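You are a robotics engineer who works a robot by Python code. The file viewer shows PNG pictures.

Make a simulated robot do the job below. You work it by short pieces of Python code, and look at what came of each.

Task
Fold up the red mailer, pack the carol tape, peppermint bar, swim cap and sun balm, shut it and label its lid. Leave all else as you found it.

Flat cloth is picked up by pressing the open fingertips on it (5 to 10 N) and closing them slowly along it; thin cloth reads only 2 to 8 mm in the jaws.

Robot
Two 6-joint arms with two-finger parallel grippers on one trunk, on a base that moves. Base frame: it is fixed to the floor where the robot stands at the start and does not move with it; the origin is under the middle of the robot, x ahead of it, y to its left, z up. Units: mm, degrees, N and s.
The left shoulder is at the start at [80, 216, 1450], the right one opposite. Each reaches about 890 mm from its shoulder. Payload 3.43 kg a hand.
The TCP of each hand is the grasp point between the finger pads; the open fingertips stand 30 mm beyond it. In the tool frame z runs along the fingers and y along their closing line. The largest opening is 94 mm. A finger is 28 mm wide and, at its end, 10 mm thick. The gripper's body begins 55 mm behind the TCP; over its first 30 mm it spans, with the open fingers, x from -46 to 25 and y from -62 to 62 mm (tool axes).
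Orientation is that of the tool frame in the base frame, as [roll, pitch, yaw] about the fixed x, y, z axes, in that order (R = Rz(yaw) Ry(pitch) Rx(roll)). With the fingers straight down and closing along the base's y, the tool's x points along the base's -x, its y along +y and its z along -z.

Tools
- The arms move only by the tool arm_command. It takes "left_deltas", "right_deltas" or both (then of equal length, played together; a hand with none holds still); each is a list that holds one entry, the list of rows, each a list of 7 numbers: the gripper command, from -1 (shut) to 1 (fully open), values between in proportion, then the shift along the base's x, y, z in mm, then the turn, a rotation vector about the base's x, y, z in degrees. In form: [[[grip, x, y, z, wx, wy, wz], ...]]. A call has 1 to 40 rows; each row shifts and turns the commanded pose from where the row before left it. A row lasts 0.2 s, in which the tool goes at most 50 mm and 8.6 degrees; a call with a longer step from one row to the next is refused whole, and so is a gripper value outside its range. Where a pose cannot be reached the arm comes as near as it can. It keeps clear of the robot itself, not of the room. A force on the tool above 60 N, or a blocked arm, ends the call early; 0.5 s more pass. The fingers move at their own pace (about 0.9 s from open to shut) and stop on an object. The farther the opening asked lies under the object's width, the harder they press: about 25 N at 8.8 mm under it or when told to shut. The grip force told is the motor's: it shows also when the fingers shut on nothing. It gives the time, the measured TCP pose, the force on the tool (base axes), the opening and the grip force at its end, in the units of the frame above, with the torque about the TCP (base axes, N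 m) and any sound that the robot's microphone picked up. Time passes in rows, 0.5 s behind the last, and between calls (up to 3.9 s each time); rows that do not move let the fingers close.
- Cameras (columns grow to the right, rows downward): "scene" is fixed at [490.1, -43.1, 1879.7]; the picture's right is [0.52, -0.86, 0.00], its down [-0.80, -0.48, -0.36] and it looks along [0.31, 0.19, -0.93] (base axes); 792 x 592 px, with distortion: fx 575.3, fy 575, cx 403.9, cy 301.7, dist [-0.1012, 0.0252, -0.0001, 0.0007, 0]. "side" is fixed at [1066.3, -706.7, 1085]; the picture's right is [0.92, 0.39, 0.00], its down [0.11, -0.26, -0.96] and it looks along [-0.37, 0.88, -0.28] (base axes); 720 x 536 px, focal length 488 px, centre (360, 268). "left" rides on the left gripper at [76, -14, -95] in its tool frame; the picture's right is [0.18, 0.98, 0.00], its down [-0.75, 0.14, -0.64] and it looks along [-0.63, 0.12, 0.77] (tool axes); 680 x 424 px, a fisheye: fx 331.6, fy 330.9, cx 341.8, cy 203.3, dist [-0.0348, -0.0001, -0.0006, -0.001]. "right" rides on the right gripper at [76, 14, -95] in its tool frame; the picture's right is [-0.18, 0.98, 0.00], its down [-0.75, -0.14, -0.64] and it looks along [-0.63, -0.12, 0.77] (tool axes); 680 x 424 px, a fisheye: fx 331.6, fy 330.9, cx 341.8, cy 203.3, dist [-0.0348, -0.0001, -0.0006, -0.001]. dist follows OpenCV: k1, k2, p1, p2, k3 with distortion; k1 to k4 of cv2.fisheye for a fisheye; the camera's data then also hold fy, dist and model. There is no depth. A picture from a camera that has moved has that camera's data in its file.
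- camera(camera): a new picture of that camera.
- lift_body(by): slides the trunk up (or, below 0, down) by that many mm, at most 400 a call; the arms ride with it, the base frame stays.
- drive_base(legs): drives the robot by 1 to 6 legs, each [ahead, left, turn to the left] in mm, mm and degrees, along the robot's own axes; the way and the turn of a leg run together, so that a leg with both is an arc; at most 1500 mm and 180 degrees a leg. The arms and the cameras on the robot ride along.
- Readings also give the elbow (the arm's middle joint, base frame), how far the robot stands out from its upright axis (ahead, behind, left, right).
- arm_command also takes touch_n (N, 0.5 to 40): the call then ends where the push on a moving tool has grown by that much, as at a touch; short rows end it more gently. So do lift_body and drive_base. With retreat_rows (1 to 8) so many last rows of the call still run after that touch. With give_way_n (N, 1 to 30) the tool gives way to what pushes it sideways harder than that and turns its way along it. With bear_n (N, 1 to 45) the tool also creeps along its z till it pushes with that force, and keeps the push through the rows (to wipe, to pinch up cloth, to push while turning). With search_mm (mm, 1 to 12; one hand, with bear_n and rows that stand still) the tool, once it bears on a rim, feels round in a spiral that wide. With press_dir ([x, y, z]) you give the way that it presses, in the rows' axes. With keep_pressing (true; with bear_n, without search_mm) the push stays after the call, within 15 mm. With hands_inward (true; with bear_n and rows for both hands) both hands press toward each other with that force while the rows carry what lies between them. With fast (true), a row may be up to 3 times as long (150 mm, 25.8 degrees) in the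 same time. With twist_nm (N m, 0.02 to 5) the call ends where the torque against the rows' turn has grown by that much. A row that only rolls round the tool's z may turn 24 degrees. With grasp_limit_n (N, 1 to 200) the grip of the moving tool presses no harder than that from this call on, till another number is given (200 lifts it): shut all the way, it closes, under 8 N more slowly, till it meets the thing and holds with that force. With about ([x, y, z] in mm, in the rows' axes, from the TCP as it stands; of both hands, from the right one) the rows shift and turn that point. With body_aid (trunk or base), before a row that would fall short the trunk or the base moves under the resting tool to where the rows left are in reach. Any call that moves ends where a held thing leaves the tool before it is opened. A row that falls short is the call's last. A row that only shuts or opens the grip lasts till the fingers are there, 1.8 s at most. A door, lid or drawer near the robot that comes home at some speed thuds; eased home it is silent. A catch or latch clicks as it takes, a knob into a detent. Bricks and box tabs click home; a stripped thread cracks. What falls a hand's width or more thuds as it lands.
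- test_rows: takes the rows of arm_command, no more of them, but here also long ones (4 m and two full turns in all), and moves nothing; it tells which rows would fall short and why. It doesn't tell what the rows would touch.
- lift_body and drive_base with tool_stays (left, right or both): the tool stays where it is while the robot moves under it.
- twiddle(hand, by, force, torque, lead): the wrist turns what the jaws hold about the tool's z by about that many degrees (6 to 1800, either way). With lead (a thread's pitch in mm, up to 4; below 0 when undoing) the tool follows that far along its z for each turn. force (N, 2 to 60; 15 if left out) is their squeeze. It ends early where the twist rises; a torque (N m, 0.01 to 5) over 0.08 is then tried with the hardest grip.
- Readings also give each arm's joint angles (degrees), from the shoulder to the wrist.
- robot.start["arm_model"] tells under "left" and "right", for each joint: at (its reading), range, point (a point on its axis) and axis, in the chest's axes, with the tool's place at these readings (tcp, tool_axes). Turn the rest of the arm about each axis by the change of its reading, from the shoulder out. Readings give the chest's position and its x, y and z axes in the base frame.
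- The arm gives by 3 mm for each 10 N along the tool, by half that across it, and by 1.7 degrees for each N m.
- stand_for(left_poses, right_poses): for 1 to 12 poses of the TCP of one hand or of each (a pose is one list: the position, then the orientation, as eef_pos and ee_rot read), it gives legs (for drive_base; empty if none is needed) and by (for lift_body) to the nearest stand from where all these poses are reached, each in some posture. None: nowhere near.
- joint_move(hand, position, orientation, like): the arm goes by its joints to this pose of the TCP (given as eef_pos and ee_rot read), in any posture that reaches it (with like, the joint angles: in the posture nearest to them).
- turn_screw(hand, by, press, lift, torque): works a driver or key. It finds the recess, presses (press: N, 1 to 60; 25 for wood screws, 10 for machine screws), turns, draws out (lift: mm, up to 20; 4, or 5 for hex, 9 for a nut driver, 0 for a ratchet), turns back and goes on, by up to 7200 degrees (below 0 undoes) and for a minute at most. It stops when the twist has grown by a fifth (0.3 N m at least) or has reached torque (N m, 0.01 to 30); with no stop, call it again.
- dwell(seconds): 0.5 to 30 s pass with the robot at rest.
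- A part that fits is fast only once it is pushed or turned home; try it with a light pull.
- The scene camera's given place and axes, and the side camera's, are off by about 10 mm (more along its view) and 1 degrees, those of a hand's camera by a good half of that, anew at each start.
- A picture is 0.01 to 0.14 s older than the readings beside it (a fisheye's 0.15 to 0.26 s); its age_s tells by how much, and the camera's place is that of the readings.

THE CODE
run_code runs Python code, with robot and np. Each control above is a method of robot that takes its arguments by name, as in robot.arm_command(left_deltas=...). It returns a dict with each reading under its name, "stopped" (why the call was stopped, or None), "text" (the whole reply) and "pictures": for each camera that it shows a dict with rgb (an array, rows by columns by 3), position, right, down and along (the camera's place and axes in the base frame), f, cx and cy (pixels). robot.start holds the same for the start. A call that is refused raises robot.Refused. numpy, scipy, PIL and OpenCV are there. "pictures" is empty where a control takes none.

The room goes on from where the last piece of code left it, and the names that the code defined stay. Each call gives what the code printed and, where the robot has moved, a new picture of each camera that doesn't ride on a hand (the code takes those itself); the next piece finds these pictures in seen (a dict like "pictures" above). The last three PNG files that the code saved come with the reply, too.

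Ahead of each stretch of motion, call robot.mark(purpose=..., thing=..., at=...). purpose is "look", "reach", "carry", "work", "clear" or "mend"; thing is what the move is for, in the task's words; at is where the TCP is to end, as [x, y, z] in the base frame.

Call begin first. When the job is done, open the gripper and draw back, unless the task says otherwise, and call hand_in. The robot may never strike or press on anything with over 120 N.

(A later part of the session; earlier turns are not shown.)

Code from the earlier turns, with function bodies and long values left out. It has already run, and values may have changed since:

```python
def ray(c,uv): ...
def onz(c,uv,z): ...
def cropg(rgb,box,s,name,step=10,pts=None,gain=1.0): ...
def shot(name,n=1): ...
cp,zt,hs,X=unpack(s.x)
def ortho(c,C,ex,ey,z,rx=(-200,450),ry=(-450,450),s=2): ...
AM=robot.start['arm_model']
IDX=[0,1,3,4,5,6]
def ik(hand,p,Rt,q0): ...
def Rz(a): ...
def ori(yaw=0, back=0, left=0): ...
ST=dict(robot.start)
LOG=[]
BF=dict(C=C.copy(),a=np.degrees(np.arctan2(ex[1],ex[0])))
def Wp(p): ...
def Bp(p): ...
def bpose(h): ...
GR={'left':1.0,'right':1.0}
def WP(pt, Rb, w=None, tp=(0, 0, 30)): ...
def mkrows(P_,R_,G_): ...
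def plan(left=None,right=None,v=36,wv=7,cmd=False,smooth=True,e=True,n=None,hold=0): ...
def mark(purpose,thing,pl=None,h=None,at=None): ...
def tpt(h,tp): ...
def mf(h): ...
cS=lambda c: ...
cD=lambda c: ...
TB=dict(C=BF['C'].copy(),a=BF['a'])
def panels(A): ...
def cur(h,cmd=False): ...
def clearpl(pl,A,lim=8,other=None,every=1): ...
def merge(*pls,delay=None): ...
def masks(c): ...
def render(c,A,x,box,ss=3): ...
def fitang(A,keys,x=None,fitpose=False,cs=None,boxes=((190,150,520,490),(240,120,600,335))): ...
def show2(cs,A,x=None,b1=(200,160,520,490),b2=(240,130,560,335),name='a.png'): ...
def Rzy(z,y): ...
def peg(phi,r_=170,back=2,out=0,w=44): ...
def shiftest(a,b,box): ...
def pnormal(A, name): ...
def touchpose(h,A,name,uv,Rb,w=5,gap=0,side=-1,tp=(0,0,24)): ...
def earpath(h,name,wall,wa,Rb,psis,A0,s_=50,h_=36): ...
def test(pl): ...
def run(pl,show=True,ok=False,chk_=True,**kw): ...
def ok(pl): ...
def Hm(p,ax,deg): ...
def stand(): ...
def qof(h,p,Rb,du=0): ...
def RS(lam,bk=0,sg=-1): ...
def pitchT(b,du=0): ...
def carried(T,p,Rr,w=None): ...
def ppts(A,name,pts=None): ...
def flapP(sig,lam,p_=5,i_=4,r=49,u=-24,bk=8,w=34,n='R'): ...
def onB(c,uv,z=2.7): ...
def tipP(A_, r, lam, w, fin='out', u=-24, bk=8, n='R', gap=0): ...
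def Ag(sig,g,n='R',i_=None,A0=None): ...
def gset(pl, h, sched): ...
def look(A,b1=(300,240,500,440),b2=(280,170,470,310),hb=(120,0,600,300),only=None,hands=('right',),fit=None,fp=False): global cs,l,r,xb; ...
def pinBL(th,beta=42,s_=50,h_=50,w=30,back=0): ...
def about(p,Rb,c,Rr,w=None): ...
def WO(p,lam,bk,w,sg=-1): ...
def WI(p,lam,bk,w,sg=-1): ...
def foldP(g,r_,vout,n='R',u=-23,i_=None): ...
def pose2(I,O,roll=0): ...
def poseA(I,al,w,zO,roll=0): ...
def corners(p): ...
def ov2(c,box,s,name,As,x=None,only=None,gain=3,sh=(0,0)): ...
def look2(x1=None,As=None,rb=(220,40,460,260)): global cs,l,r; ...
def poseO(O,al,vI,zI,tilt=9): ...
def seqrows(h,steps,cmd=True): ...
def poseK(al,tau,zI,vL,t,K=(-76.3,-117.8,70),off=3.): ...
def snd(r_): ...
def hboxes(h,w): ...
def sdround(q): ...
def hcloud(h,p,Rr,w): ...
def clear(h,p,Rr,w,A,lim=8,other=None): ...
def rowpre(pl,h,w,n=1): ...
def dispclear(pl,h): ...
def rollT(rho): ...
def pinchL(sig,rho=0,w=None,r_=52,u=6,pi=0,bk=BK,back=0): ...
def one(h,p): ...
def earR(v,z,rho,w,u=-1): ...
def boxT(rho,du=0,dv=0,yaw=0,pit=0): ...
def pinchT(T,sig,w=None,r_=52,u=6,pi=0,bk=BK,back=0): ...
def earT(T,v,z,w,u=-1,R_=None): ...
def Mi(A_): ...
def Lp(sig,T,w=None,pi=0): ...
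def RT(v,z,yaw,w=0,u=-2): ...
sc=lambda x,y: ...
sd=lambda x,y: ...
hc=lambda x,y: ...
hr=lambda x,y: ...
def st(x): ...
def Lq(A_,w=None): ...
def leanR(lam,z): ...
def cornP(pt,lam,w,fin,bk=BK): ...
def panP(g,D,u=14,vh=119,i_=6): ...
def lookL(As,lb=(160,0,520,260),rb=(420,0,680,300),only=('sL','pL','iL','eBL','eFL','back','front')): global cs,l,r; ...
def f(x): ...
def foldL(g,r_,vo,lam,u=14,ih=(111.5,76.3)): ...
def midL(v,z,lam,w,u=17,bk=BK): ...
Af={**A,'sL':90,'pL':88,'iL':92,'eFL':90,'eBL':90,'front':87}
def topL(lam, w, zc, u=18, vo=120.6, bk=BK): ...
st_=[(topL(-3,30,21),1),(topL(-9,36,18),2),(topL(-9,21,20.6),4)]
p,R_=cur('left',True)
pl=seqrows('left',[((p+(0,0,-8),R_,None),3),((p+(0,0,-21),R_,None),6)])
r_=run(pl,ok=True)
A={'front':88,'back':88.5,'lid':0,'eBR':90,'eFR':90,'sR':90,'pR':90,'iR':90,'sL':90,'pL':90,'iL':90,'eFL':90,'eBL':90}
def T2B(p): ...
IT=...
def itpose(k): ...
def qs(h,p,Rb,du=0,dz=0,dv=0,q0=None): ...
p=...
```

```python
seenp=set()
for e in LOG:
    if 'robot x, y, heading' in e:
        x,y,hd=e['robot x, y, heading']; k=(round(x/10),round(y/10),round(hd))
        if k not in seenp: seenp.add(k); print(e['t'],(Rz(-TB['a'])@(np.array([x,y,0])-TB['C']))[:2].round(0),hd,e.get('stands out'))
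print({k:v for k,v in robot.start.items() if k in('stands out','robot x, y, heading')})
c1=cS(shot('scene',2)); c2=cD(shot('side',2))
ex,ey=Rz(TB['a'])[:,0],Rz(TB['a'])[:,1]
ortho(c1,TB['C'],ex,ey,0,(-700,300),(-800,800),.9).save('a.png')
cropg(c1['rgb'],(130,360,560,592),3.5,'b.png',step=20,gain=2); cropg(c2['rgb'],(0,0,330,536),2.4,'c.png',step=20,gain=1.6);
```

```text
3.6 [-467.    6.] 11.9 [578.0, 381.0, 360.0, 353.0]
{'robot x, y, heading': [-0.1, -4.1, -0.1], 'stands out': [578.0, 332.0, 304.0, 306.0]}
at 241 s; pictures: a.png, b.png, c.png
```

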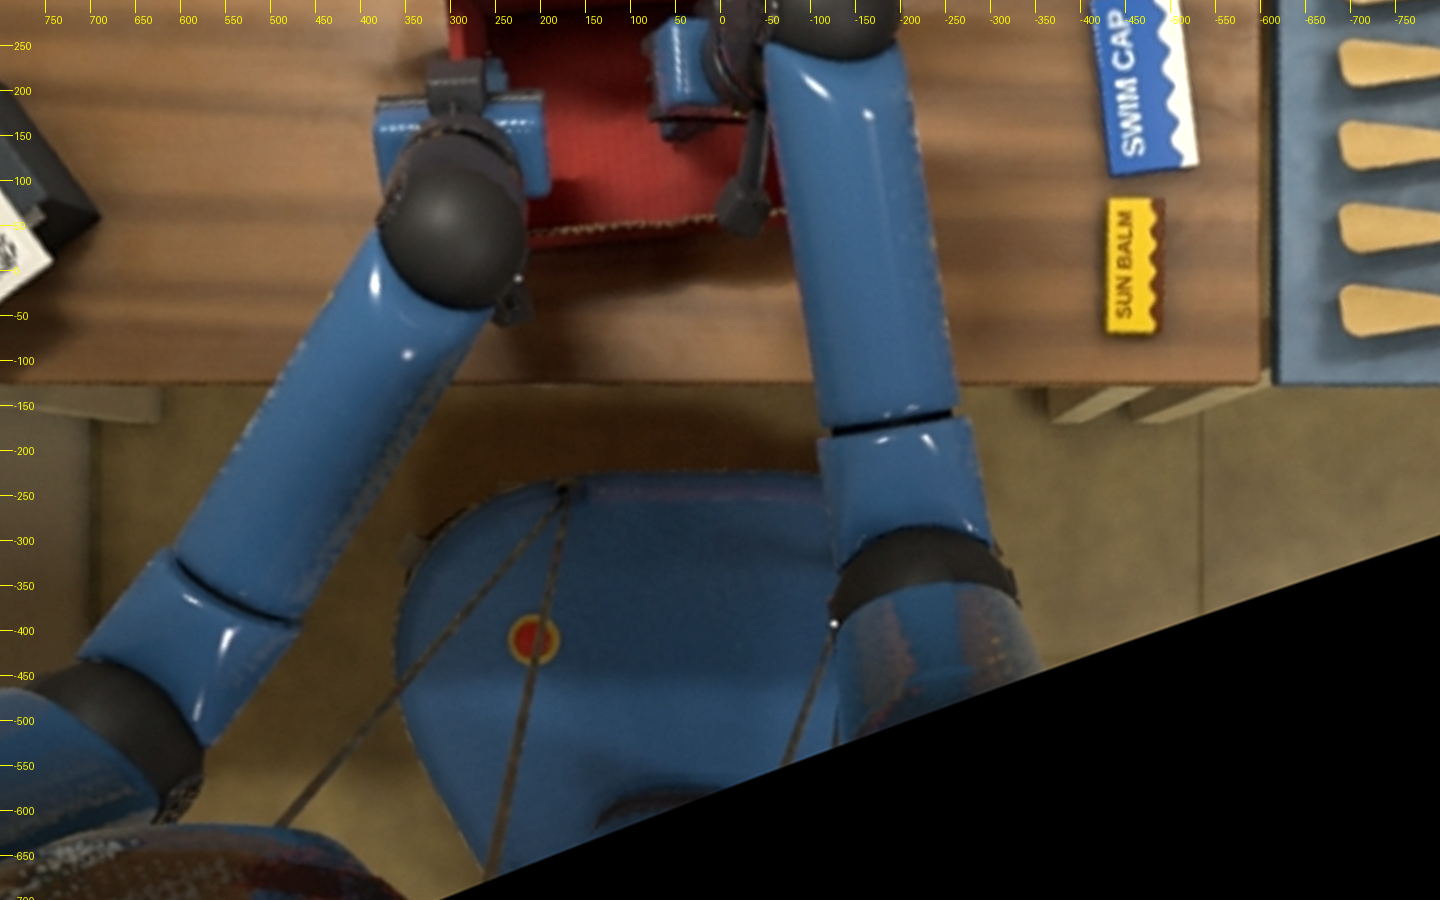

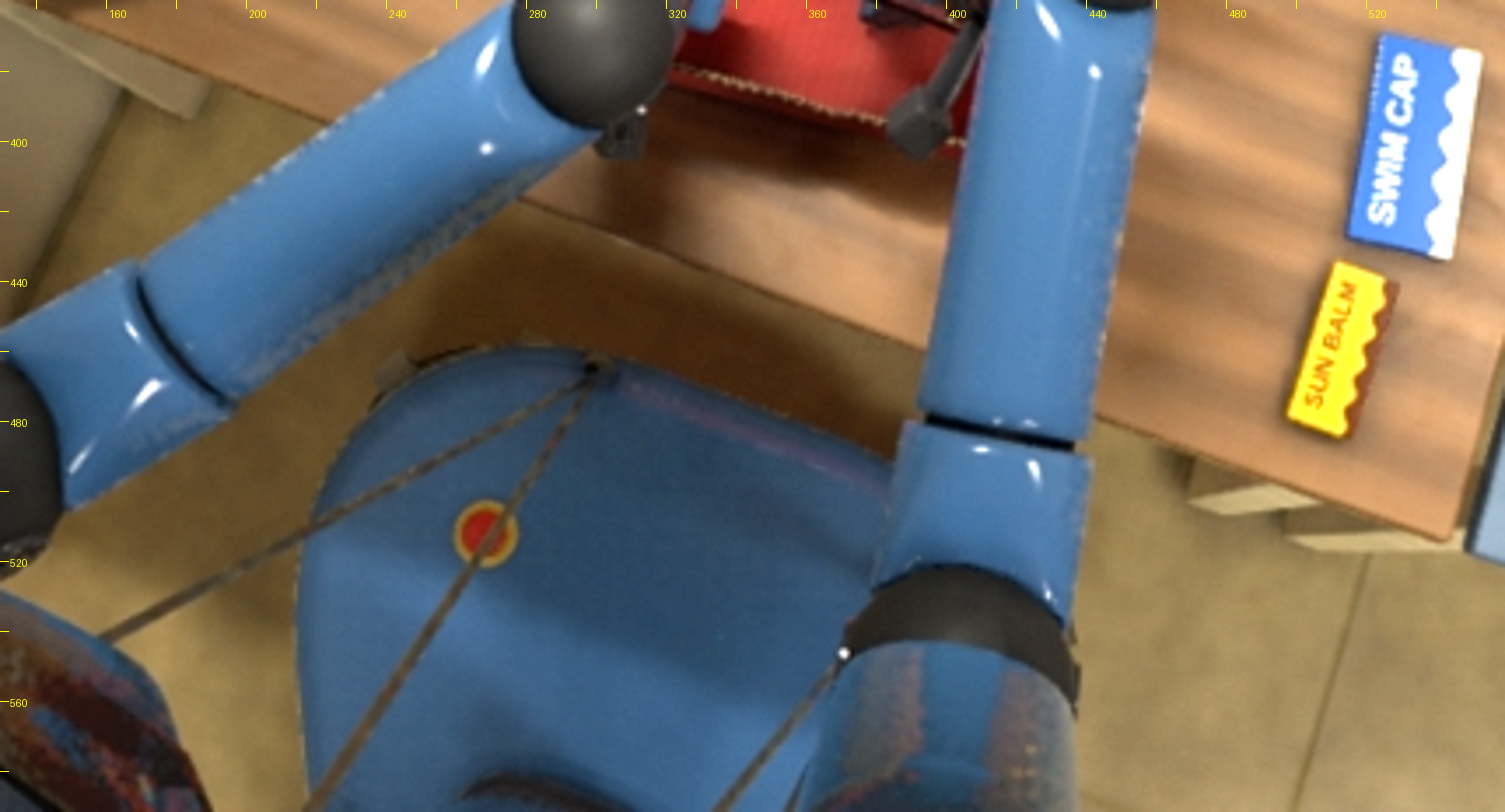

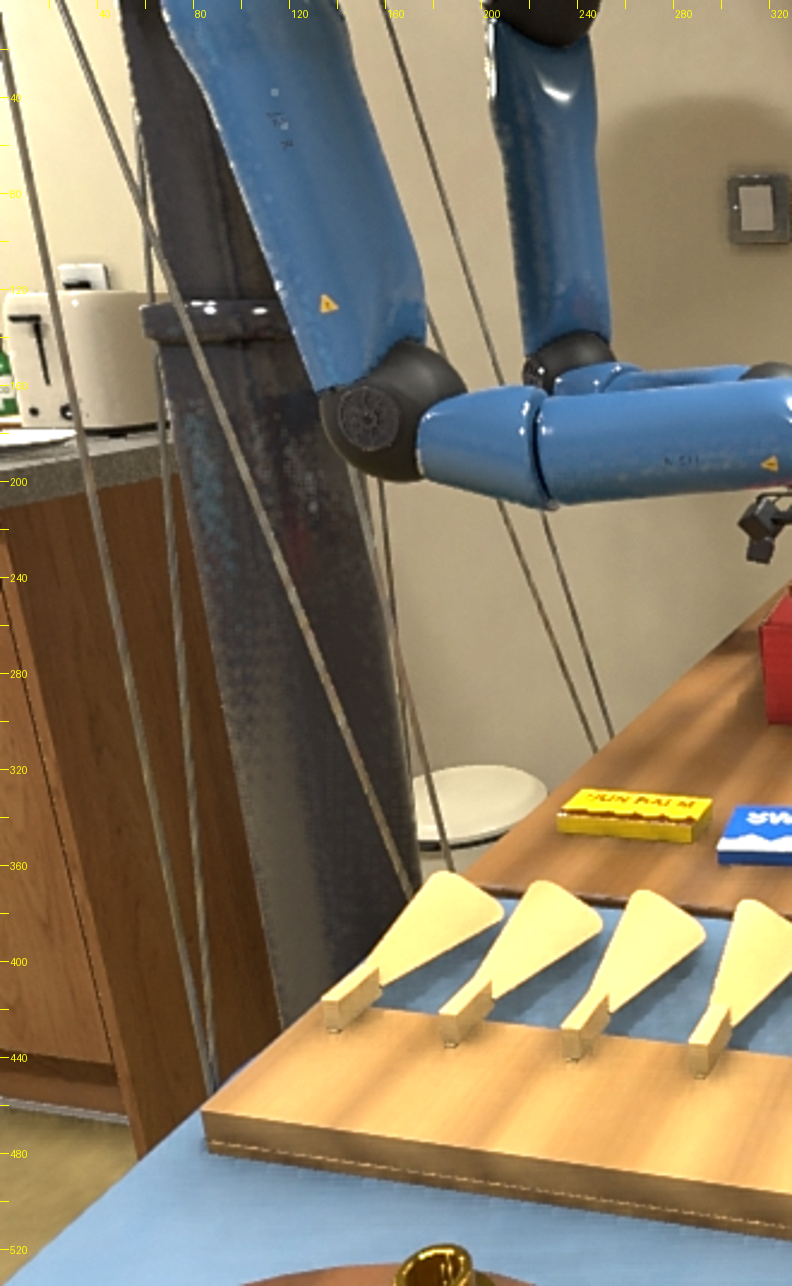

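```python
def plane(c,a,b):
    n=np.cross(ray(c,[a])[0],ray(c,[b])[0]); return n,n@np.array(c['position'])
def Tb(p): return Rz(-TB['a'])@(np.array(p)-TB['C'])
S=[((298.5,465),(219,591)),((298.5,465),(159,542))]; D_=[((162,6),(254.5,307)),((179,132),(248,312))]
for i in(0,1):
  for j in(0,1):
    n1,d1=plane(c1,*S[i]); n2,d2=plane(c2,*D_[j])
    print(i,j,[Tb(np.linalg.solve(np.array([n1,n2,[0,0,1.]]),[d1,d2,z])).round(0).tolist() for z in(250,700,780,1000,1300)])
print('table edge',Tb(onz(c1,[(280,417)],779.5)[0]).round(0),Tb(onz(c1,[(450,480)],779.5)[0]).round(0))
print('leg foot',Tb(onz(c1,[(470,502)],0)[0]).round(0),Tb(onz(c1,[(185,392)],0)[0]).round(0),'base front',Tb(onz(c1,[(340,475)],230)[0]).round(0))
```

```text
0 0 [[-250.0, 129.0, -530.0], [-311.0, 56.0, -80.0], [-322.0, 43.0, 0.0], [-352.0, 7.0, 220.0], [-393.0, -42.0, 520.0]]
0 1 [[-244.0, 128.0, -530.0], [-338.0, 61.0, -80.0], [-355.0, 49.0, 0.0], [-401.0, 16.0, 220.0], [-464.0, -28.0, 520.0]]
1 0 [[-251.0, 132.0, -530.0], [-352.0, 128.0, -80.0], [-369.0, 128.0, 0.0], [-418.0, 126.0, 220.0], [-485.0, 124.0, 520.0]]
1 1 [[-240.0, 122.0, -530.0], [-409.0, 177.0, -80.0], [-439.0, 187.0, 0.0], [-522.0, 214.0, 220.0], [-635.0, 250.0, 520.0]]
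table edge [-185.   99.    0.] [-184. -241.    0.]
leg foot [-165. -371. -780.] [-163.  624. -780.] base front [-233.   14. -550.]
at 241 s; pictures: none, as the robot has not moved
```

```python
def pdirs(A_,name):
    Tm=(A_.get('T',np.eye(4))@panels(A_)[name][0])[:3,:3]; return Tm[:,0],Tm[:,1]
def Rzx(z,x): return np.array([x,np.cross(z,x),z]).T
def wingP(n,om,al,w=None,a=105,d=46,eps=42,back=0,A0=None):
    sg=1 if n=='L' else -1; A_={**(A0 or A),'w'+n:om,'lid':al}; ea,ev=pdirs(A_,'w'+n); ed=sg*ev; e=np.radians(eps)
    Rb=Rzx(-(ed*np.cos(e)+ea*np.sin(e)),ea*np.cos(e)-ed*np.sin(e)); return (ppts(A_,'w'+n,[(149.5+a,sg*(108+d))])[0]-back*Rb[:,2],Rb,w)
def tuckP(tau,w=None,r_=46,v=86,eps=25,back=0,sg=1,al=0):
    A_={**A,'tuck':tau,'lid':al}; et,ev=pdirs(A_,'tuck'); ev=ev*sg; e=np.radians(eps)
    Rb=Rzx(-(ev*np.cos(e)+et*np.sin(e)),et*np.cos(e)-ev*np.sin(e)); return (ppts(A_,'tuck',[(296.5+r_,sg*v)])[0]-back*Rb[:,2],Rb,w)
def qs(h,p,Rb,stn,q0):
    pp=Rz(-stn[3])@(p-np.array([stn[0],stn[1],stn[2]-zt])); return ik(h,pp,Rz(-stn[3])@Rb,q0)
def chain(h,ps,stn,q0=None,pr=True):
    q=np.array(ST[h+'_joint angles'] if q0 is None else q0,float); out=[]
    for p in ps:
        q,e=qs(h,p[0],p[1],stn,q); out.append(str(q[IDX].round(0).astype(int).tolist())+('' if e<1.5 else f'!{e:.0f}'))
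    if pr: print('  ',h,' '.join(out))
    return q
for stn in((-455,84,1368,-4.6),(-350,50,1368,-4.6),(-350,50,1270,-4.6),(-350,50,1470,-4.6)):
    print(stn)
    q=chain('left',[WP((30,160,150),ori(45,20,20)),tuckP(0),tuckP(45),tuckP(90),tuckP(125),tuckP(60)],stn,[-20,0,0,100,0,-80,0])
    chain('left',[wingP('L',0,0),wingP('L',45,0),wingP('L',92,0)]+[wingP('L',92,x) for x in(10,20,30,40)],stn,q)
    chain('right',[WP((30,-160,150),ori(-45,20,-20)),wingP('R',0,0),wingP('R',45,0),wingP('R',92,0)]+[wingP('R',92,x) for x in(10,20,30,40)],stn,[-10,5,0,90,0,-90,0])
```

```text
(-455, 84, 1368, -4.6)
   left [-5, -2, 123, 17, -98, 57] [2, 17, 98, 66, -99, 116] [1, 1, 112, 65, -79, 73] [1, -8, 105, 85, -61, 10] [1, -3, 86, 108, -68, -44] [1, -3, 112, 69, -71, 55]
   left [6, 15, 94, 50, -105, 104] [-4, -5, 120, 28, -76, 146] [-11, -12, 123, 9, -61, 172]!102 [-12, -19, 122, 11, -42, 172]!99 [-14, -24, 117, 12, -23, 172]!96 [-17, -26, 110, 13, -4, 172]!93 [-51, -18, 98, 88, 57, 101]
   right [12, 5, 115, 26, -105, 35] [15, 26, 78, 50, -115, 89] [14, 2, 112, 41, -89, 126] [-4, -10, 124, 7, -66, 172]!35 [-4, -18, 124, 8, -48, 172]!30 [-5, -24, 120, 9, -29, 172]!25 [-7, -27, 113, 10, -9, 172]!21 [-17, -27, 104, 56, 16, 127]
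(-350, 50, 1368, -4.6)
   left [0, -20, 139, 18, -97, 52] [7, 2, 119, 69, -105, 119] [8, -16, 129, 68, -84, 70] [8, -24, 118, 88, -69, 6] [8, -19, 101, 107, -75, -44] [8, -20, 127, 72, -77, 50]
   left [13, 0, 113, 52, -112, 104] [2, -24, 135, 31, -76, 140] [-7, -32, 136, 13, -54, 172]!96 [-10, -39, 133, 14, -36, 172]!94 [-13, -43, 127, 15, -17, 172]!93 [-70, -30, 116, 103, 76, 93] [-76, -29, 105, 92, 82, 105]
   right [11, -12, 133, 26, -106, 36] [15, 6, 105, 53, -115, 95]!17 [14, -15, 129, 41, -89, 126] [-6, -29, 136, 9, -60, 172]!50 [-8, -36, 134, 10, -40, 172]!46 [-10, -41, 128, 11, -20, 172]!43 [-47, -40, 120, 99, 43, 91] [-53, -38, 109, 79, 52, 113]
(-350, 50, 1270, -4.6)
   left [1, -9, 147, 23, -115, 59]!21 [7, 11, 128, 75, -110, 137] [8, -7, 141, 67, -92, 89] [8, -23, 135, 81, -71, 25] [8, -21, 120, 101, -71, -26] [8, -14, 141, 69, -84, 70]
   left [13, 3, 126, 59, -115, 119]!24 [3, -14, 147, 31, -95, 151]!6 [-7, -26, 147, 11, -68, 172]!106 [-8, -38, 147, 13, -48, 172]!100 [-10, -44, 145, 13, -33, 172]!97 [-14, -48, 138, 12, -13, 172]!97 [-76, -32, 125, 94, 82, 88]
   right [11, -7, 145, 29, -115, 44]!24 [16, 7, 118, 62, -115, 109]!50 [14, -7, 141, 43, -105, 140] [-6, -21, 147, 8, -78, 172]!60 [-6, -34, 147, 10, -54, 172]!52 [-8, -42, 146, 10, -37, 172]!46 [-11, -47, 139, 10, -15, 172]!43 [-53, -43, 129, 91, 50, 94]
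(-350, 50, 1470, -4.6)
   left [0, -24, 123, 19, -78, 46] [7, -2, 104, 66, -98, 101] [8, -18, 112, 71, -77, 52] [8, -21, 97, 95, -69, -13] [8, -12, 75, 110, -81, -62] [8, -21, 109, 77, -72, 32]
   left [13, -2, 97, 48, -100, 89] [2, -25, 117, 35, -60, 129] [-9, -31, 118, 16, -37, 172]!90 [-12, -35, 113, 17, -19, 172]!89 [-17, -37, 106, 17, -1, 172]!89 [-70, -25, 93, 98, 73, 110] [-76, -21, 79, 89, 82, 122]
   right [11, -16, 118, 25, -88, 27] [15, 7, 87, 47, -108, 80] [14, -17, 112, 43, -75, 113] [-8, -29, 119, 10, -42, 172]!45 [-10, -34, 114, 11, -23, 172]!42 [-12, -36, 107, 12, -4, 172]!39 [-47, -33, 97, 82, 43, 115] [-53, -29, 84, 67, 56, 132]
at 241 s; pictures: none, as the robot has not moved
```

```python
FL=np.diag([-1.,-1,1])
def wingP(n,om,al,w=None,a=106,d=47,eps=27,back=0,A0=None):
    sg=1 if n=='L' else -1; A_={**(A0 or A),'w'+n:om,'lid':al}; ea,ev=pdirs(A_,'w'+n); ed=sg*ev; e=np.radians(eps)
    Rb=Rzx(-(ed*np.cos(e)+ea*np.sin(e)),-(ea*np.cos(e)-ed*np.sin(e))); return (ppts(A_,'w'+n,[(149.5+a,sg*(108+d))])[0]-back*Rb[:,2],Rb,w)
for eps in(25,30,35):
    for om,al in((45,0),(70,0),(95,0),(95,30),(95,36)):
        print(eps,om,al,[x for x in clear('left',*wingP('L',om,al,7,eps=eps),{**A,'wL':om,'wR':om,'lid':al,'tuck':62},25) if x[2]!='wL'][:4])
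for stn in((-455,84,1368,-4.6),(-455,84,1250,-4.6),(-400,30,1300,-4.6),(-350,50,1368,-4.6)):
    print(stn)
    q=chain('left',[tuckP(0),tuckP(90),tuckP(125)],stn,[-5,0,0,120,20,-98,57])
    chain('left',[wingP('L',0,0),wingP('L',45,0),wingP('L',95,0)]+[wingP('L',95,x) for x in(12,24,35)],stn,q)
    chain('right',[wingP('R',0,0),wingP('R',45,0),wingP('R',95,0)]+[wingP('R',95,x) for x in(12,24,35)],stn,[10,5,0,90,40,-90,-60])
    out=[]
    for k in IT:
        c,a,_,_=itpose(k); good=[]
        for bk in range(0,46,5):
            ps=[WP(c+(0,0,2),Rz(a)@ori(0,bk,0)),WP(c+(0,0,50),Rz(a)@ori(0,bk,0)),WP((0,-130,105),ori(0,bk,0)),WP((0,-40,5),ori(0,bk,0))]
            if all(qs('right',p[0],p[1],stn,[0,5,0,90,0,-90,0])[1]<1 for p in ps): good.append(bk)
        out.append((k,good[:1],good[-1:]))
    print('  ',out)
```

```text
25 45 0 [(14, 'tip-', 'lid')]
25 70 0 [(14, 'tip-', 'lid')]
25 95 0 [(13, 'tip-', 'lid'), (20, 'conn', 'tuck')]
25 95 30 [(13, 'tip-', 'lid'), (15, 'cam', 'front'), (20, 'conn', 'tuck')]
25 95 36 [(12, 'cam', 'front'), (13, 'tip-', 'lid'), (20, 'conn', 'tuck'), (22, 'cam', 'table')]
30 45 0 [(14, 'tip-', 'lid')]
30 70 0 [(14, 'tip-', 'lid')]
30 95 0 [(13, 'tip-', 'lid'), (14, 'conn', 'tuck')]
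30 95 30 [(13, 'tip-', 'lid'), (14, 'conn', 'tuck'), (22, 'cam', 'front')]
30 95 36 [(13, 'tip-', 'lid'), (14, 'conn', 'tuck'), (21, 'cam', 'front')]
35 45 0 [(14, 'tip-', 'lid')]
35 70 0 [(15, 'tip-', 'lid'), (24, 'conn', 'tuck')]
35 95 0 [(7, 'conn', 'tuck'), (13, 'tip-', 'lid')]
35 95 30 [(7, 'conn', 'tuck'), (13, 'tip-', 'lid')]
35 95 36 [(7, 'conn', 'tuck'), (13, 'tip-', 'lid')]
(-455, 84, 1368, -4.6)
   left [2, 17, 98, 66, -99, 116] [1, -8, 105, 85, -61, 10] [1, -3, 86, 108, -68, -44]
   left [10, 15, 87, 64, -101, -81] [0, -11, 117, 42, -60, -46] [-39, -9, 116, -47, -65, 52] [-45, -14, 111, -66, -58, 71] [-49, -16, 102, -87, -58, 93] [-52, -14, 90, -105, -64, 112]
   right [18, 27, 68, 63, -113, -95] [18, -2, 108, 57, -80, -64] [-16, -16, 122, -19, -47, 21] [-17, -22, 117, -39, -28, 41] [-19, -25, 109, -95, -19, 99] [-20, -24, 97, -138, -31, 142]
   [('tape', [], []), ('mint', [5], [45]), ('cap', [5], [45]), ('balm', [5], [45])]
(-455, 84, 1250, -4.6)
   left [2, 26, 108, 70, -106, 133] [1, -4, 123, 74, -65, 34] [1, -4, 108, 98, -63, -21]
   left [10, 19, 102, 69, -109, -62] [0, -4, 133, 37, -78, -30] [-39, -2, 131, -42, -82, 36] [-45, -10, 129, -56, -69, 50] [-49, -16, 123, -75, -62, 69] [-52, -18, 115, -93, -60, 88]
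   right [18, 27, 87, 73, -115, -74]!23 [18, 5, 123, 55, -92, -46] [-16, -8, 138, -15, -70, 13] [-17, -19, 137, -23, -47, 22] [-19, -26, 131, -46, -27, 47] [-20, -29, 122, -100, -20, 101]
   [('tape', [35], [45]), ('mint', [25], [45]), ('cap', [25], [45]), ('balm', [25], [45])]
(-400, 30, 1300, -4.6)
   left [9, 14, 116, 74, -110, 128] [12, -15, 124, 84, -74, 21] [12, -13, 108, 103, -75, -29]
   left [19, 10, 106, 70, -114, -70] [13, -17, 135, 47, -76, -46] [-39, -19, 136, -43, -73, 44] [-47, -26, 132, -62, -64, 63] [-53, -29, 123, -83, -63, 85] [-57, -29, 113, -100, -67, 102]
   right [14, 16, 97, 70, -115, -75]!8 [13, -10, 129, 52, -83, -50] [-33, -19, 136, -32, -65, 32] [-38, -27, 132, -51, -49, 52] [-43, -31, 124, -80, -44, 82] [-46, -31, 114, -105, -48, 108]
   [('tape', [15], [45]), ('mint', [15], [45]), ('cap', [15], [45]), ('balm', [15], [45])]
(-350, 50, 1368, -4.6)
   left [7, 2, 119, 69, -105, 119] [8, -24, 118, 88, -69, 6] [8, -19, 101, 107, -75, -44]
   left [18, -1, 106, 66, -109, -80] [9, -29, 130, 50, -62, -57] [-53, -25, 128, -54, -74, 64] [-63, -28, 121, -72, -74, 83] [-71, -28, 110, -87, -79, 99] [-75, -25, 98, -98, -86, 111]
   right [19, 7, 96, 66, -115, -87]!12 [21, -19, 124, 58, -81, -67] [-35, -31, 132, -40, -52, 46] [-43, -36, 125, -68, -45, 75] [-51, -37, 115, -94, -51, 104] [-56, -35, 102, -111, -62, 122]
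   [('tape', [15], [45]), ('mint', [5], [45]), ('cap', [5], [45]), ('balm', [5], [45])]
at 241 s; pictures: none, as the robot has not moved
```

```python
res=[]
for su in(-410,-385,-360):
  for sv in(0,25,50):
    for sz in(1340,1368,1400):
      for hd in(-4.6,0):
        stn=(su,sv,sz,hd); c,a,_,_=itpose('tape'); tb=None
        for bk in(10,15,20,25,30,35):
            p=WP(c+(0,0,2),Rz(a)@ori(0,bk,0)); q,e=qs('right',p[0],p[1],stn,[0,25,0,40,0,-60,0])
            if e<1 and q[3]>24: tb=bk; break
        if tb is None: continue
        p=wingP('R',0,0,back=50,eps=29); q1,e1=qs('right',p[0],p[1],stn,[10,5,0,90,60,-100,-60])
        p=wingP('L',0,0,back=50,eps=29); q2,e2=qs('left',p[0],p[1],stn,[10,5,0,90,60,-100,-60])
        p=wingP('R',0,0,eps=29); q3,e3=qs('right',p[0],p[1],stn,[10,5,0,90,60,-100,-60])
        res.append((stn,tb,int(q3[5]),round(e3),int(q1[5]),round(e1),int(q2[5]),round(e2)))
for x in res:
    if x[3]<1 and x[1]<=30: print(x)
```

```text
((-410, 0, 1340, -4.6), 25, -111, 0, -114, 9, -114, 22)
((-410, 0, 1340, 0), 20, -113, 0, -114, 15, -114, 15)
((-410, 0, 1368, 0), 30, -111, 0, -114, 8, -114, 8)
((-410, 25, 1340, -4.6), 30, -113, 0, -114, 18, -114, 12)
((-410, 25, 1368, 0), 30, -113, 0, -114, 17, -114, 0)
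((-385, 0, 1340, -4.6), 15, -112, 0, -114, 15, -114, 28)
((-385, 0, 1340, 0), 10, -114, 0, -114, 21, -114, 21)
((-385, 0, 1368, -4.6), 25, -110, 0, -114, 8, -114, 21)
((-385, 0, 1368, 0), 15, -112, 0, -114, 14, -114, 14)
((-385, 0, 1400, 0), 25, -109, 0, -114, 5, -114, 5)
((-385, 25, 1368, -4.6), 25, -113, 0, -114, 17, -114, 11)
((-385, 25, 1368, 0), 20, -114, 0, -114, 24, -114, 4)
((-385, 25, 1400, 0), 30, -112, 0, -114, 15, -113, 0)
((-360, 0, 1340, -4.6), 10, -114, 0, -114, 21, -114, 34)
((-360, 0, 1368, -4.6), 15, -112, 0, -114, 14, -114, 27)
((-360, 0, 1368, 0), 10, -113, 0, -114, 20, -114, 20)
((-360, 0, 1400, -4.6), 25, -109, 0, -114, 5, -114, 19)
((-360, 0, 1400, 0), 15, -111, 0, -114, 12, -114, 12)
((-360, 25, 1368, -4.6), 15, -114, 0, -114, 24, -114, 16)
((-360, 25, 1400, -4.6), 25, -112, 0, -114, 15, -114, 8)
((-360, 25, 1400, 0), 20, -114, 0, -114, 22, -114, 1)
((-360, 50, 1400, -4.6), 30, -114, 0, -114, 24, -114, 0)
at 241 s; pictures: none, as the robot has not moved
```

```python
x0,y0,h0=ST['robot x, y, heading']; b0=Bp((x0,y0,0)); s0=np.array(stand()[:2])
b1=b0+np.r_[np.array([-378,14])-s0,0]; h1=BF['a']-2.5; B1=Wp(b1)
def predrive(p):  # the pose that the drive will carry to p
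    Rr=Rz(h0-h1); return (np.r_[b0[:2],0]+Rr@(p[0]-np.r_[b1[:2],0]),Rr@p[1],p[2])
c,a,_,_=itpose('tape'); BT=20
tp_=predrive(WP(c+(-22,-8,72),Rz(a)@ori(0,BT,0),90)); lp_=predrive(tuckP(0,30,back=105))
pm,Rm=bpose('left'); pr,Rr_=bpose('right'); zr=Rr_[:,2]
pL=plan(left=[(pm+(0,0,4),Rm,34),(pm+(-3,0,40),Rm,34),(pm+(-8,4,88),Rm,34),WP((-5,185,200),ori(30,25,15),32),lp_],cmd=True,v=40)
pL=rowpre(gset(pL,'left',[(0,34)]),'left',34,1)
pR=plan(right=[(pr-8*zr,Rr_,None),(pr-60*zr,Rr_,None),WP((-2,-70,108),ori(0,8,-20),30),WP((10,-190,110),ori(5,12,-8),70),WP((120,-235,95),ori(12,17,0),90),tp_],cmd=True,v=40)
pl=merge(pL,pR,delay={'right':4}); print(len(pl['rows']['left']),ok(pl)); clearpl(pl,A,12)
print((lp_[0]+30*lp_[1][:,2]).round(),(tp_[0]+30*tp_[1][:,2]).round(),B1[:2],h1)
```

```text
left hand would fall short: row 13, 14, 15, 16, 17, 18, 19, 20, 21, 22, 23 (row 13: joint 5 at its end (1 is at the shoulder); short by 6.0 mm and 3.0
25 False
left 0 [ 29. 120.   9.] [(-11, 'body', 'pL'), (-10, 'body', 'iL'), (-9, 'body', 'sL'), (-6, 'body', 'eFL'), (-3, 'tip-', 'base')]
left 1 [ 29. 120.   9.] [(-11, 'body', 'pL'), (-10, 'body', 'iL'), (-9, 'body', 'sL'), (-6, 'body', 'eFL'), (-4, 'tip-', 'base')]
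left 2 [ 28. 119.  26.] [(2, 'body', 'pL'), (3, 'body', 'iL'), (5, 'body', 'sL'), (9, 'body', 'eFL'), (10, 'fing+', 'eBL')]
left 3 [ 25. 119.  65.] [(5, 'tip-', 'iL'), (7, 'fing-', 'pL'), (11, 'fing+', 'sL')]
right 0 [-4. -2. -0.] [(-6, 'tip-', 'table'), (-5, 'tip-', 'base'), (9, 'body', 'iR'), (10, 'body', 'pR')]
right 1 [-4. -2. -0.] [(-6, 'tip-', 'table'), (-5, 'tip-', 'base'), (9, 'body', 'iR'), (10, 'body', 'pR')]
right 2 [-4. -2. -0.] [(-6, 'tip-', 'table'), (-5, 'tip-', 'base'), (9, 'body', 'iR'), (10, 'body', 'pR')]
right 3 [-4. -2. -0.] [(-6, 'tip-', 'table'), (-5, 'tip-', 'base'), (9, 'body', 'iR'), (10, 'body', 'pR')]
right 4 [-4. -2. -0.] [(-6, 'tip-', 'table'), (-5, 'tip-', 'base'), (9, 'body', 'iR'), (10, 'body', 'pR')]
right 5 [-4. -9. 16.] [(8, 'tip-', 'base'), (11, 'tip-', 'table')]
right 13 [  99. -227.   98.] [(-4, 'fing+', 'wR')]
[ 14. 207. 300.] [ 205. -280.   72.] [357.2  41.2] 13.968123300026352
at 241 s; pictures: scene, side
```

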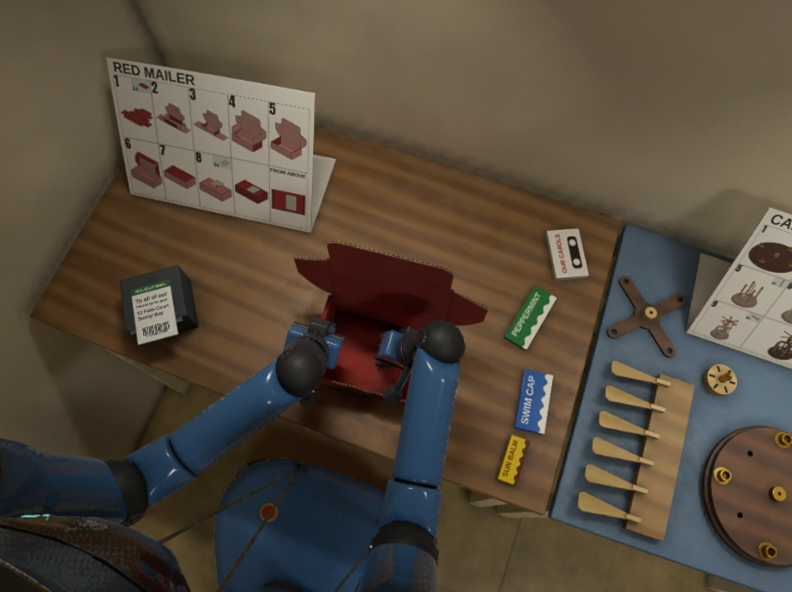

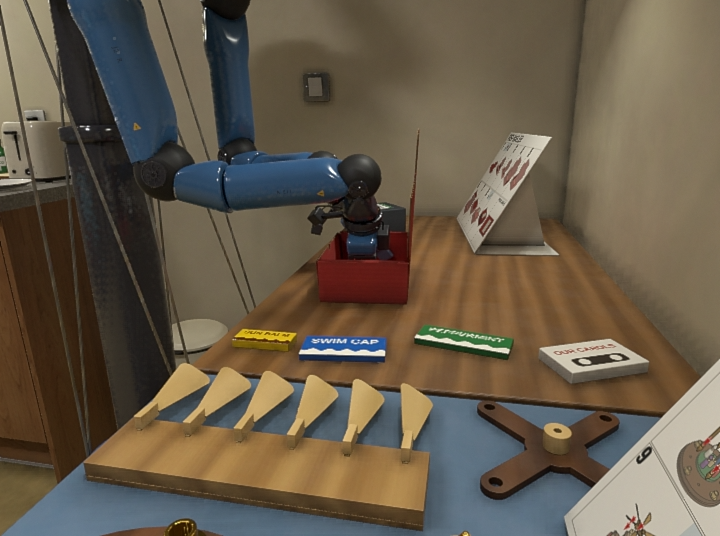

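```python
pL=plan(left=[(pm+(0,0,4),Rm,34),(pm+(-3,0,40),Rm,34),(pm+(-10,4,88),Rm,34),WP((-85,255,155),RS(25,30,1),34)],cmd=True,v=40)
pL=rowpre(gset(pL,'left',[(0,34)]),'left',34,1)
pR=plan(right=[(pr-8*zr,Rr_,None),(pr-60*zr,Rr_,None),WP((-2,-70,108),ori(0,8,-20),30),WP((2,-200,108),ori(5,12,-8),70),WP((70,-272,92),ori(12,17,0),90),tp_],cmd=True,v=40)
pl=merge(pL,pR,delay={'right':4}); print(len(pl['rows']['left']),ok(pl)); clearpl({'sm':{h:tuple(x[6:] for x in v) for h,v in pl['sm'].items()}},A,25); print(dispclear(pl,'left'))
```

```text
left hand would fall short: row 10 (row 10: the arm would meet the robot's body; short by 11.0 mm and 1.0 degrees; no clear posture reaches the last p
18 False
right 2 [ -2. -75. 108.] [(22, 'tip-', 'iR'), (22, 'tip-', 'pR')]
[214. 214. 215. 223. 231. 226. 212. 189. 160. 136. 126. 126. 126. 126. 126. 126. 126. 126. 126.]
at 241 s; pictures: scene, side
```

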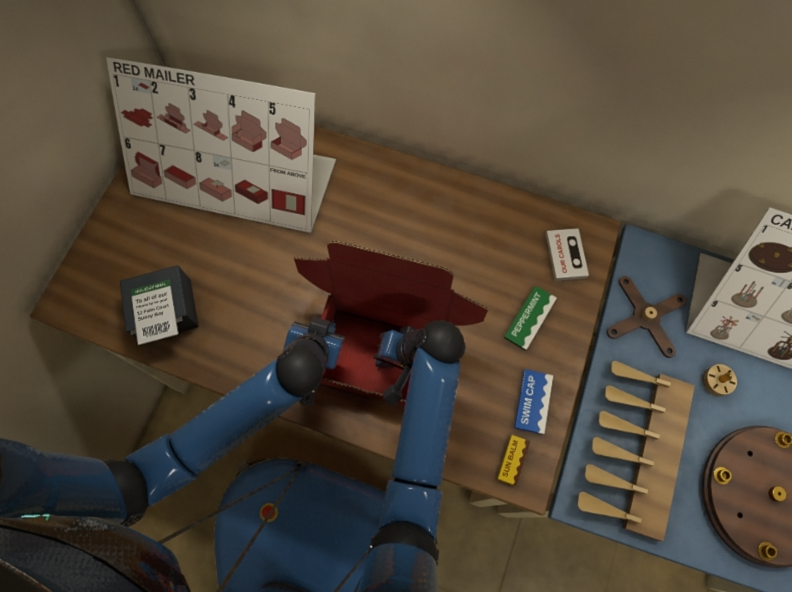

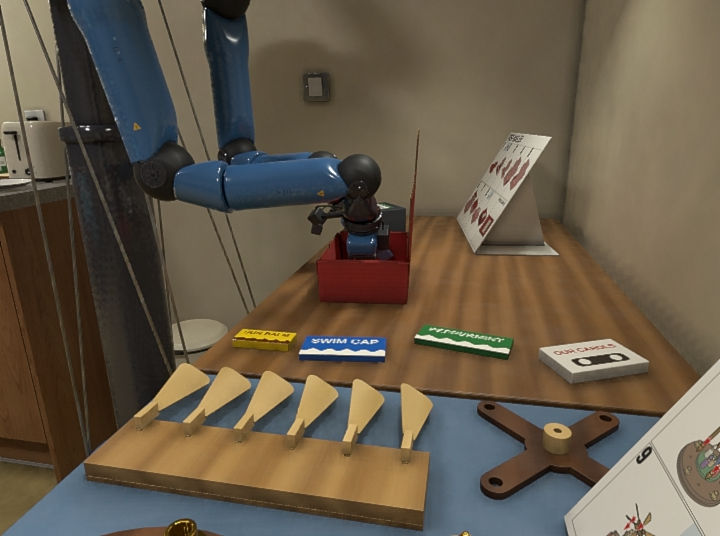

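```python
def equiv(p,su,sv,dz,hd):
    bb=b0[:2]+np.array([su,sv])-s0; Rr=Rz(h0-(BF['a']+hd)); return (np.r_[b0[:2],0]+Rr@(p[0]-np.r_[bb,dz]),Rr@p[1],None)
def tlong(**ws):
    rows={}
    for h,w in ws.items():
        p,R_=cur(h,True); rows[h+'_deltas']=[mkrows(np.array([p]+[x[0] for x in w]),np.array([R_]+[x[1] for x in w]),[GR[h]]*(len(w)+1))]
    return robot.test_rows(**rows)['text']
for stn in((-378,14,0,-2.5),(-378,14,100,-2.5),(-400,14,100,-2.5),(-455,14,0,-2.5),(-455,14,80,-2.5)):
    E=lambda p:equiv(p,*stn)
    wl=[(pm+(-10,4,100),Rm),WP((20,200,200),ori(-30,20,30))]+[E(x) for x in[wingP('L',12,0,back=60),wingP('L',0,0),wingP('L',30,0),wingP('L',60,0),wingP('L',95,0),wingP('L',95,12),wingP('L',95,24),wingP('L',95,35)]]
    wr=[(pr-110*zr,Rr_),WP((20,-130,200),ori(30,20,-30))]+[E(x) for x in[wingP('R',12,0,back=60),wingP('R',0,0),wingP('R',30,0),wingP('R',60,0),wingP('R',95,0),wingP('R',95,12),wingP('R',95,24),wingP('R',95,35)]]
    print(stn,tlong(left=wl,right=wr)[:900],'\n')
```

```text
(-378, 14, 0, -2.5) left hand would fall short: row 10 (row 10: the arm would meet the robot's body; short by 3.0 mm and 2.0 degrees; no clear posture reaches the last pose from here; it does with the base -71.0 mm ahead and 71.0 to the left; it does with the tool turned by [2.0, 0.0, -15.0] degrees about the base axes; with body_aid the robot looks for a place from which the rows are in reach) 

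(-378, 14, 100, -2.5) left hand would fall short: row 10 (row 10: the arm would meet the robot's body; short by 3.0 mm and 2.0 degrees; no clear posture reaches the last pose from here; it does with the base -71.0 mm ahead and 71.0 to the left; it does with the tool turned by [2.0, 0.0, -15.0] degrees about the base axes; with body_aid the robot looks for a place from which the rows are in reach) 

(-400, 14, 100, -2.5) every row is in reach 

(-455, 14, 0, -2.5) every row is in reach 

(-455, 14, 80, -2.5) every row is in reach
at 241 s; pictures: scene, side
```

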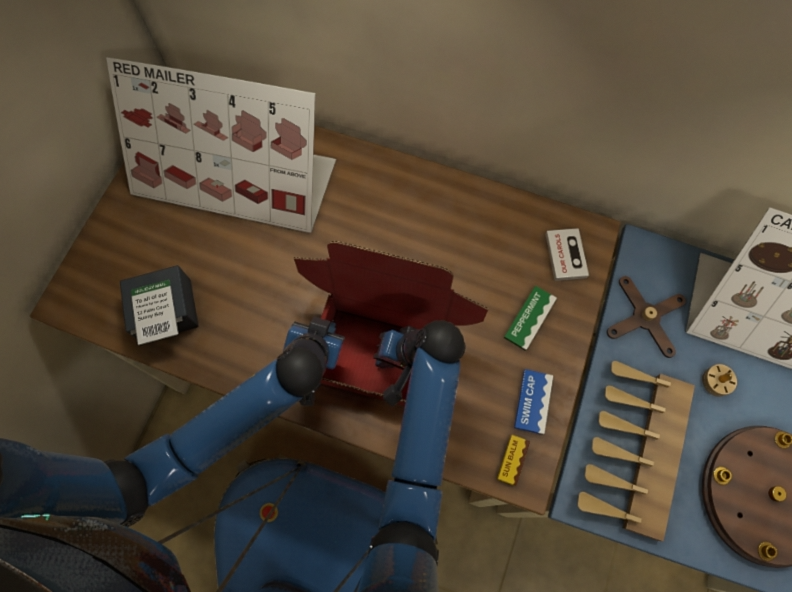

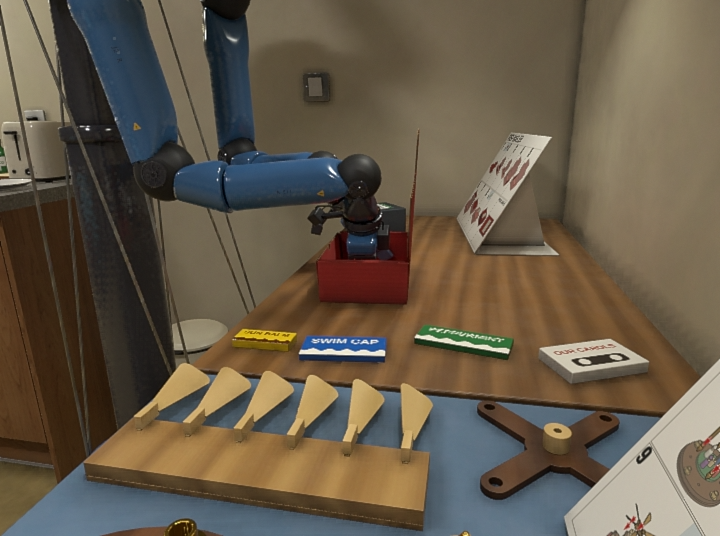

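```python
b1=b0+np.r_[np.array([-372,20])-s0,0]; h1=BF['a']-2.5; B1=Wp(b1)
BT=20; tp_=predrive(WP(c+(-22,-8,72),Rz(a)@ori(0,BT,0),90))
pR=plan(right=[(pr-8*zr,Rr_,None),(pr-60*zr,Rr_,None),WP((-2,-70,108),ori(0,8,-20),30),WP((2,-200,108),ori(5,12,-8),70),WP((70,-272,92),ori(12,17,0),90),tp_],cmd=True,v=40)
for tgt,lam,bk in(((0,215,130),15,25),((5,215,125),25,20),((10,220,120),30,15)):
    lp_=predrive(WP(tgt,RS(lam,bk,1),34))
    pL=plan(left=[(pm+(0,0,4),Rm,34),(pm+(-3,0,40),Rm,34),(pm+(-10,4,86),Rm,34),lp_],cmd=True,v=40)
    pL=rowpre(gset(pL,'left',[(0,34)]),'left',34,1); pl=merge(pL,pR,delay={'right':4})
    print((lp_[0]+30*lp_[1][:,2]).round(),clear('left',*WP(tgt,RS(lam,bk,1),34),A,60),dispclear(pl,'left').min())
    if ok(pl): break
```

```text
[-76. 266. 130.] [] 102.0
at 241 s; pictures: scene, side
```

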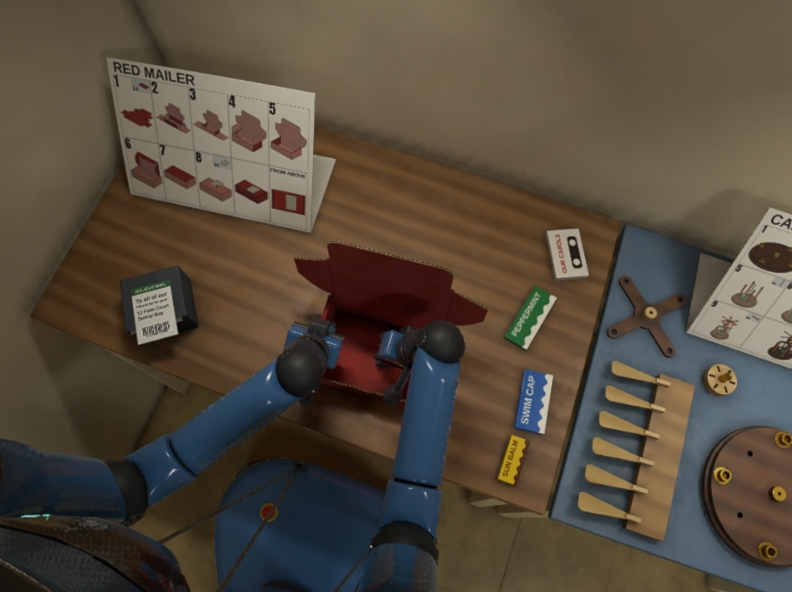

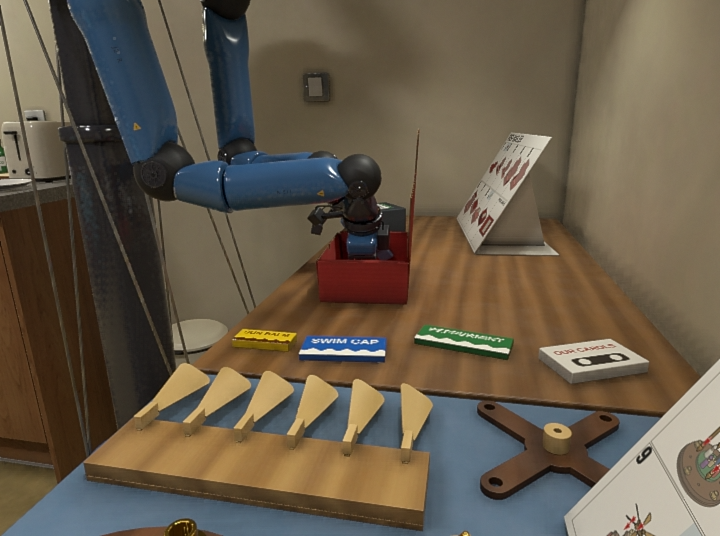

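```python
mark('reach','carol tape',pl,'right'); r_=run(pl); print(snd(r_))
A=look(A,b1=(270,220,510,420),b2=(280,130,470,310),hands=('left','right'),hb=(0,0,680,424),fit=['front','back','lid'],fp=True);
```

```text
t 245.3 stopped: None
  left tip [-76.5 266.4 128.9] z [0.421, -0.248, -0.872] F [ 0.2 -0.1 -0.3] T [-0.01, 0.0, -0.01] w 34.4 0.0 q [ 14. -26. 139.  18. -90.  -5.]
  right tip [ 197.8 -284.8   75.3] z [0.323, 0.102, -0.941] F [-0.2 -0.2  0.7] T [0.0, 0.0, -0.01] w 90.0 0.0 q [ 14.  31.  66.  12. -81. -37.]
[]
{'front': 90.2, 'back': 88.1, 'lid': 0.1} [-12.6, -38.9, 5.1]
at 245 s; pictures: scene, side, a.png, b.png, c.png
```

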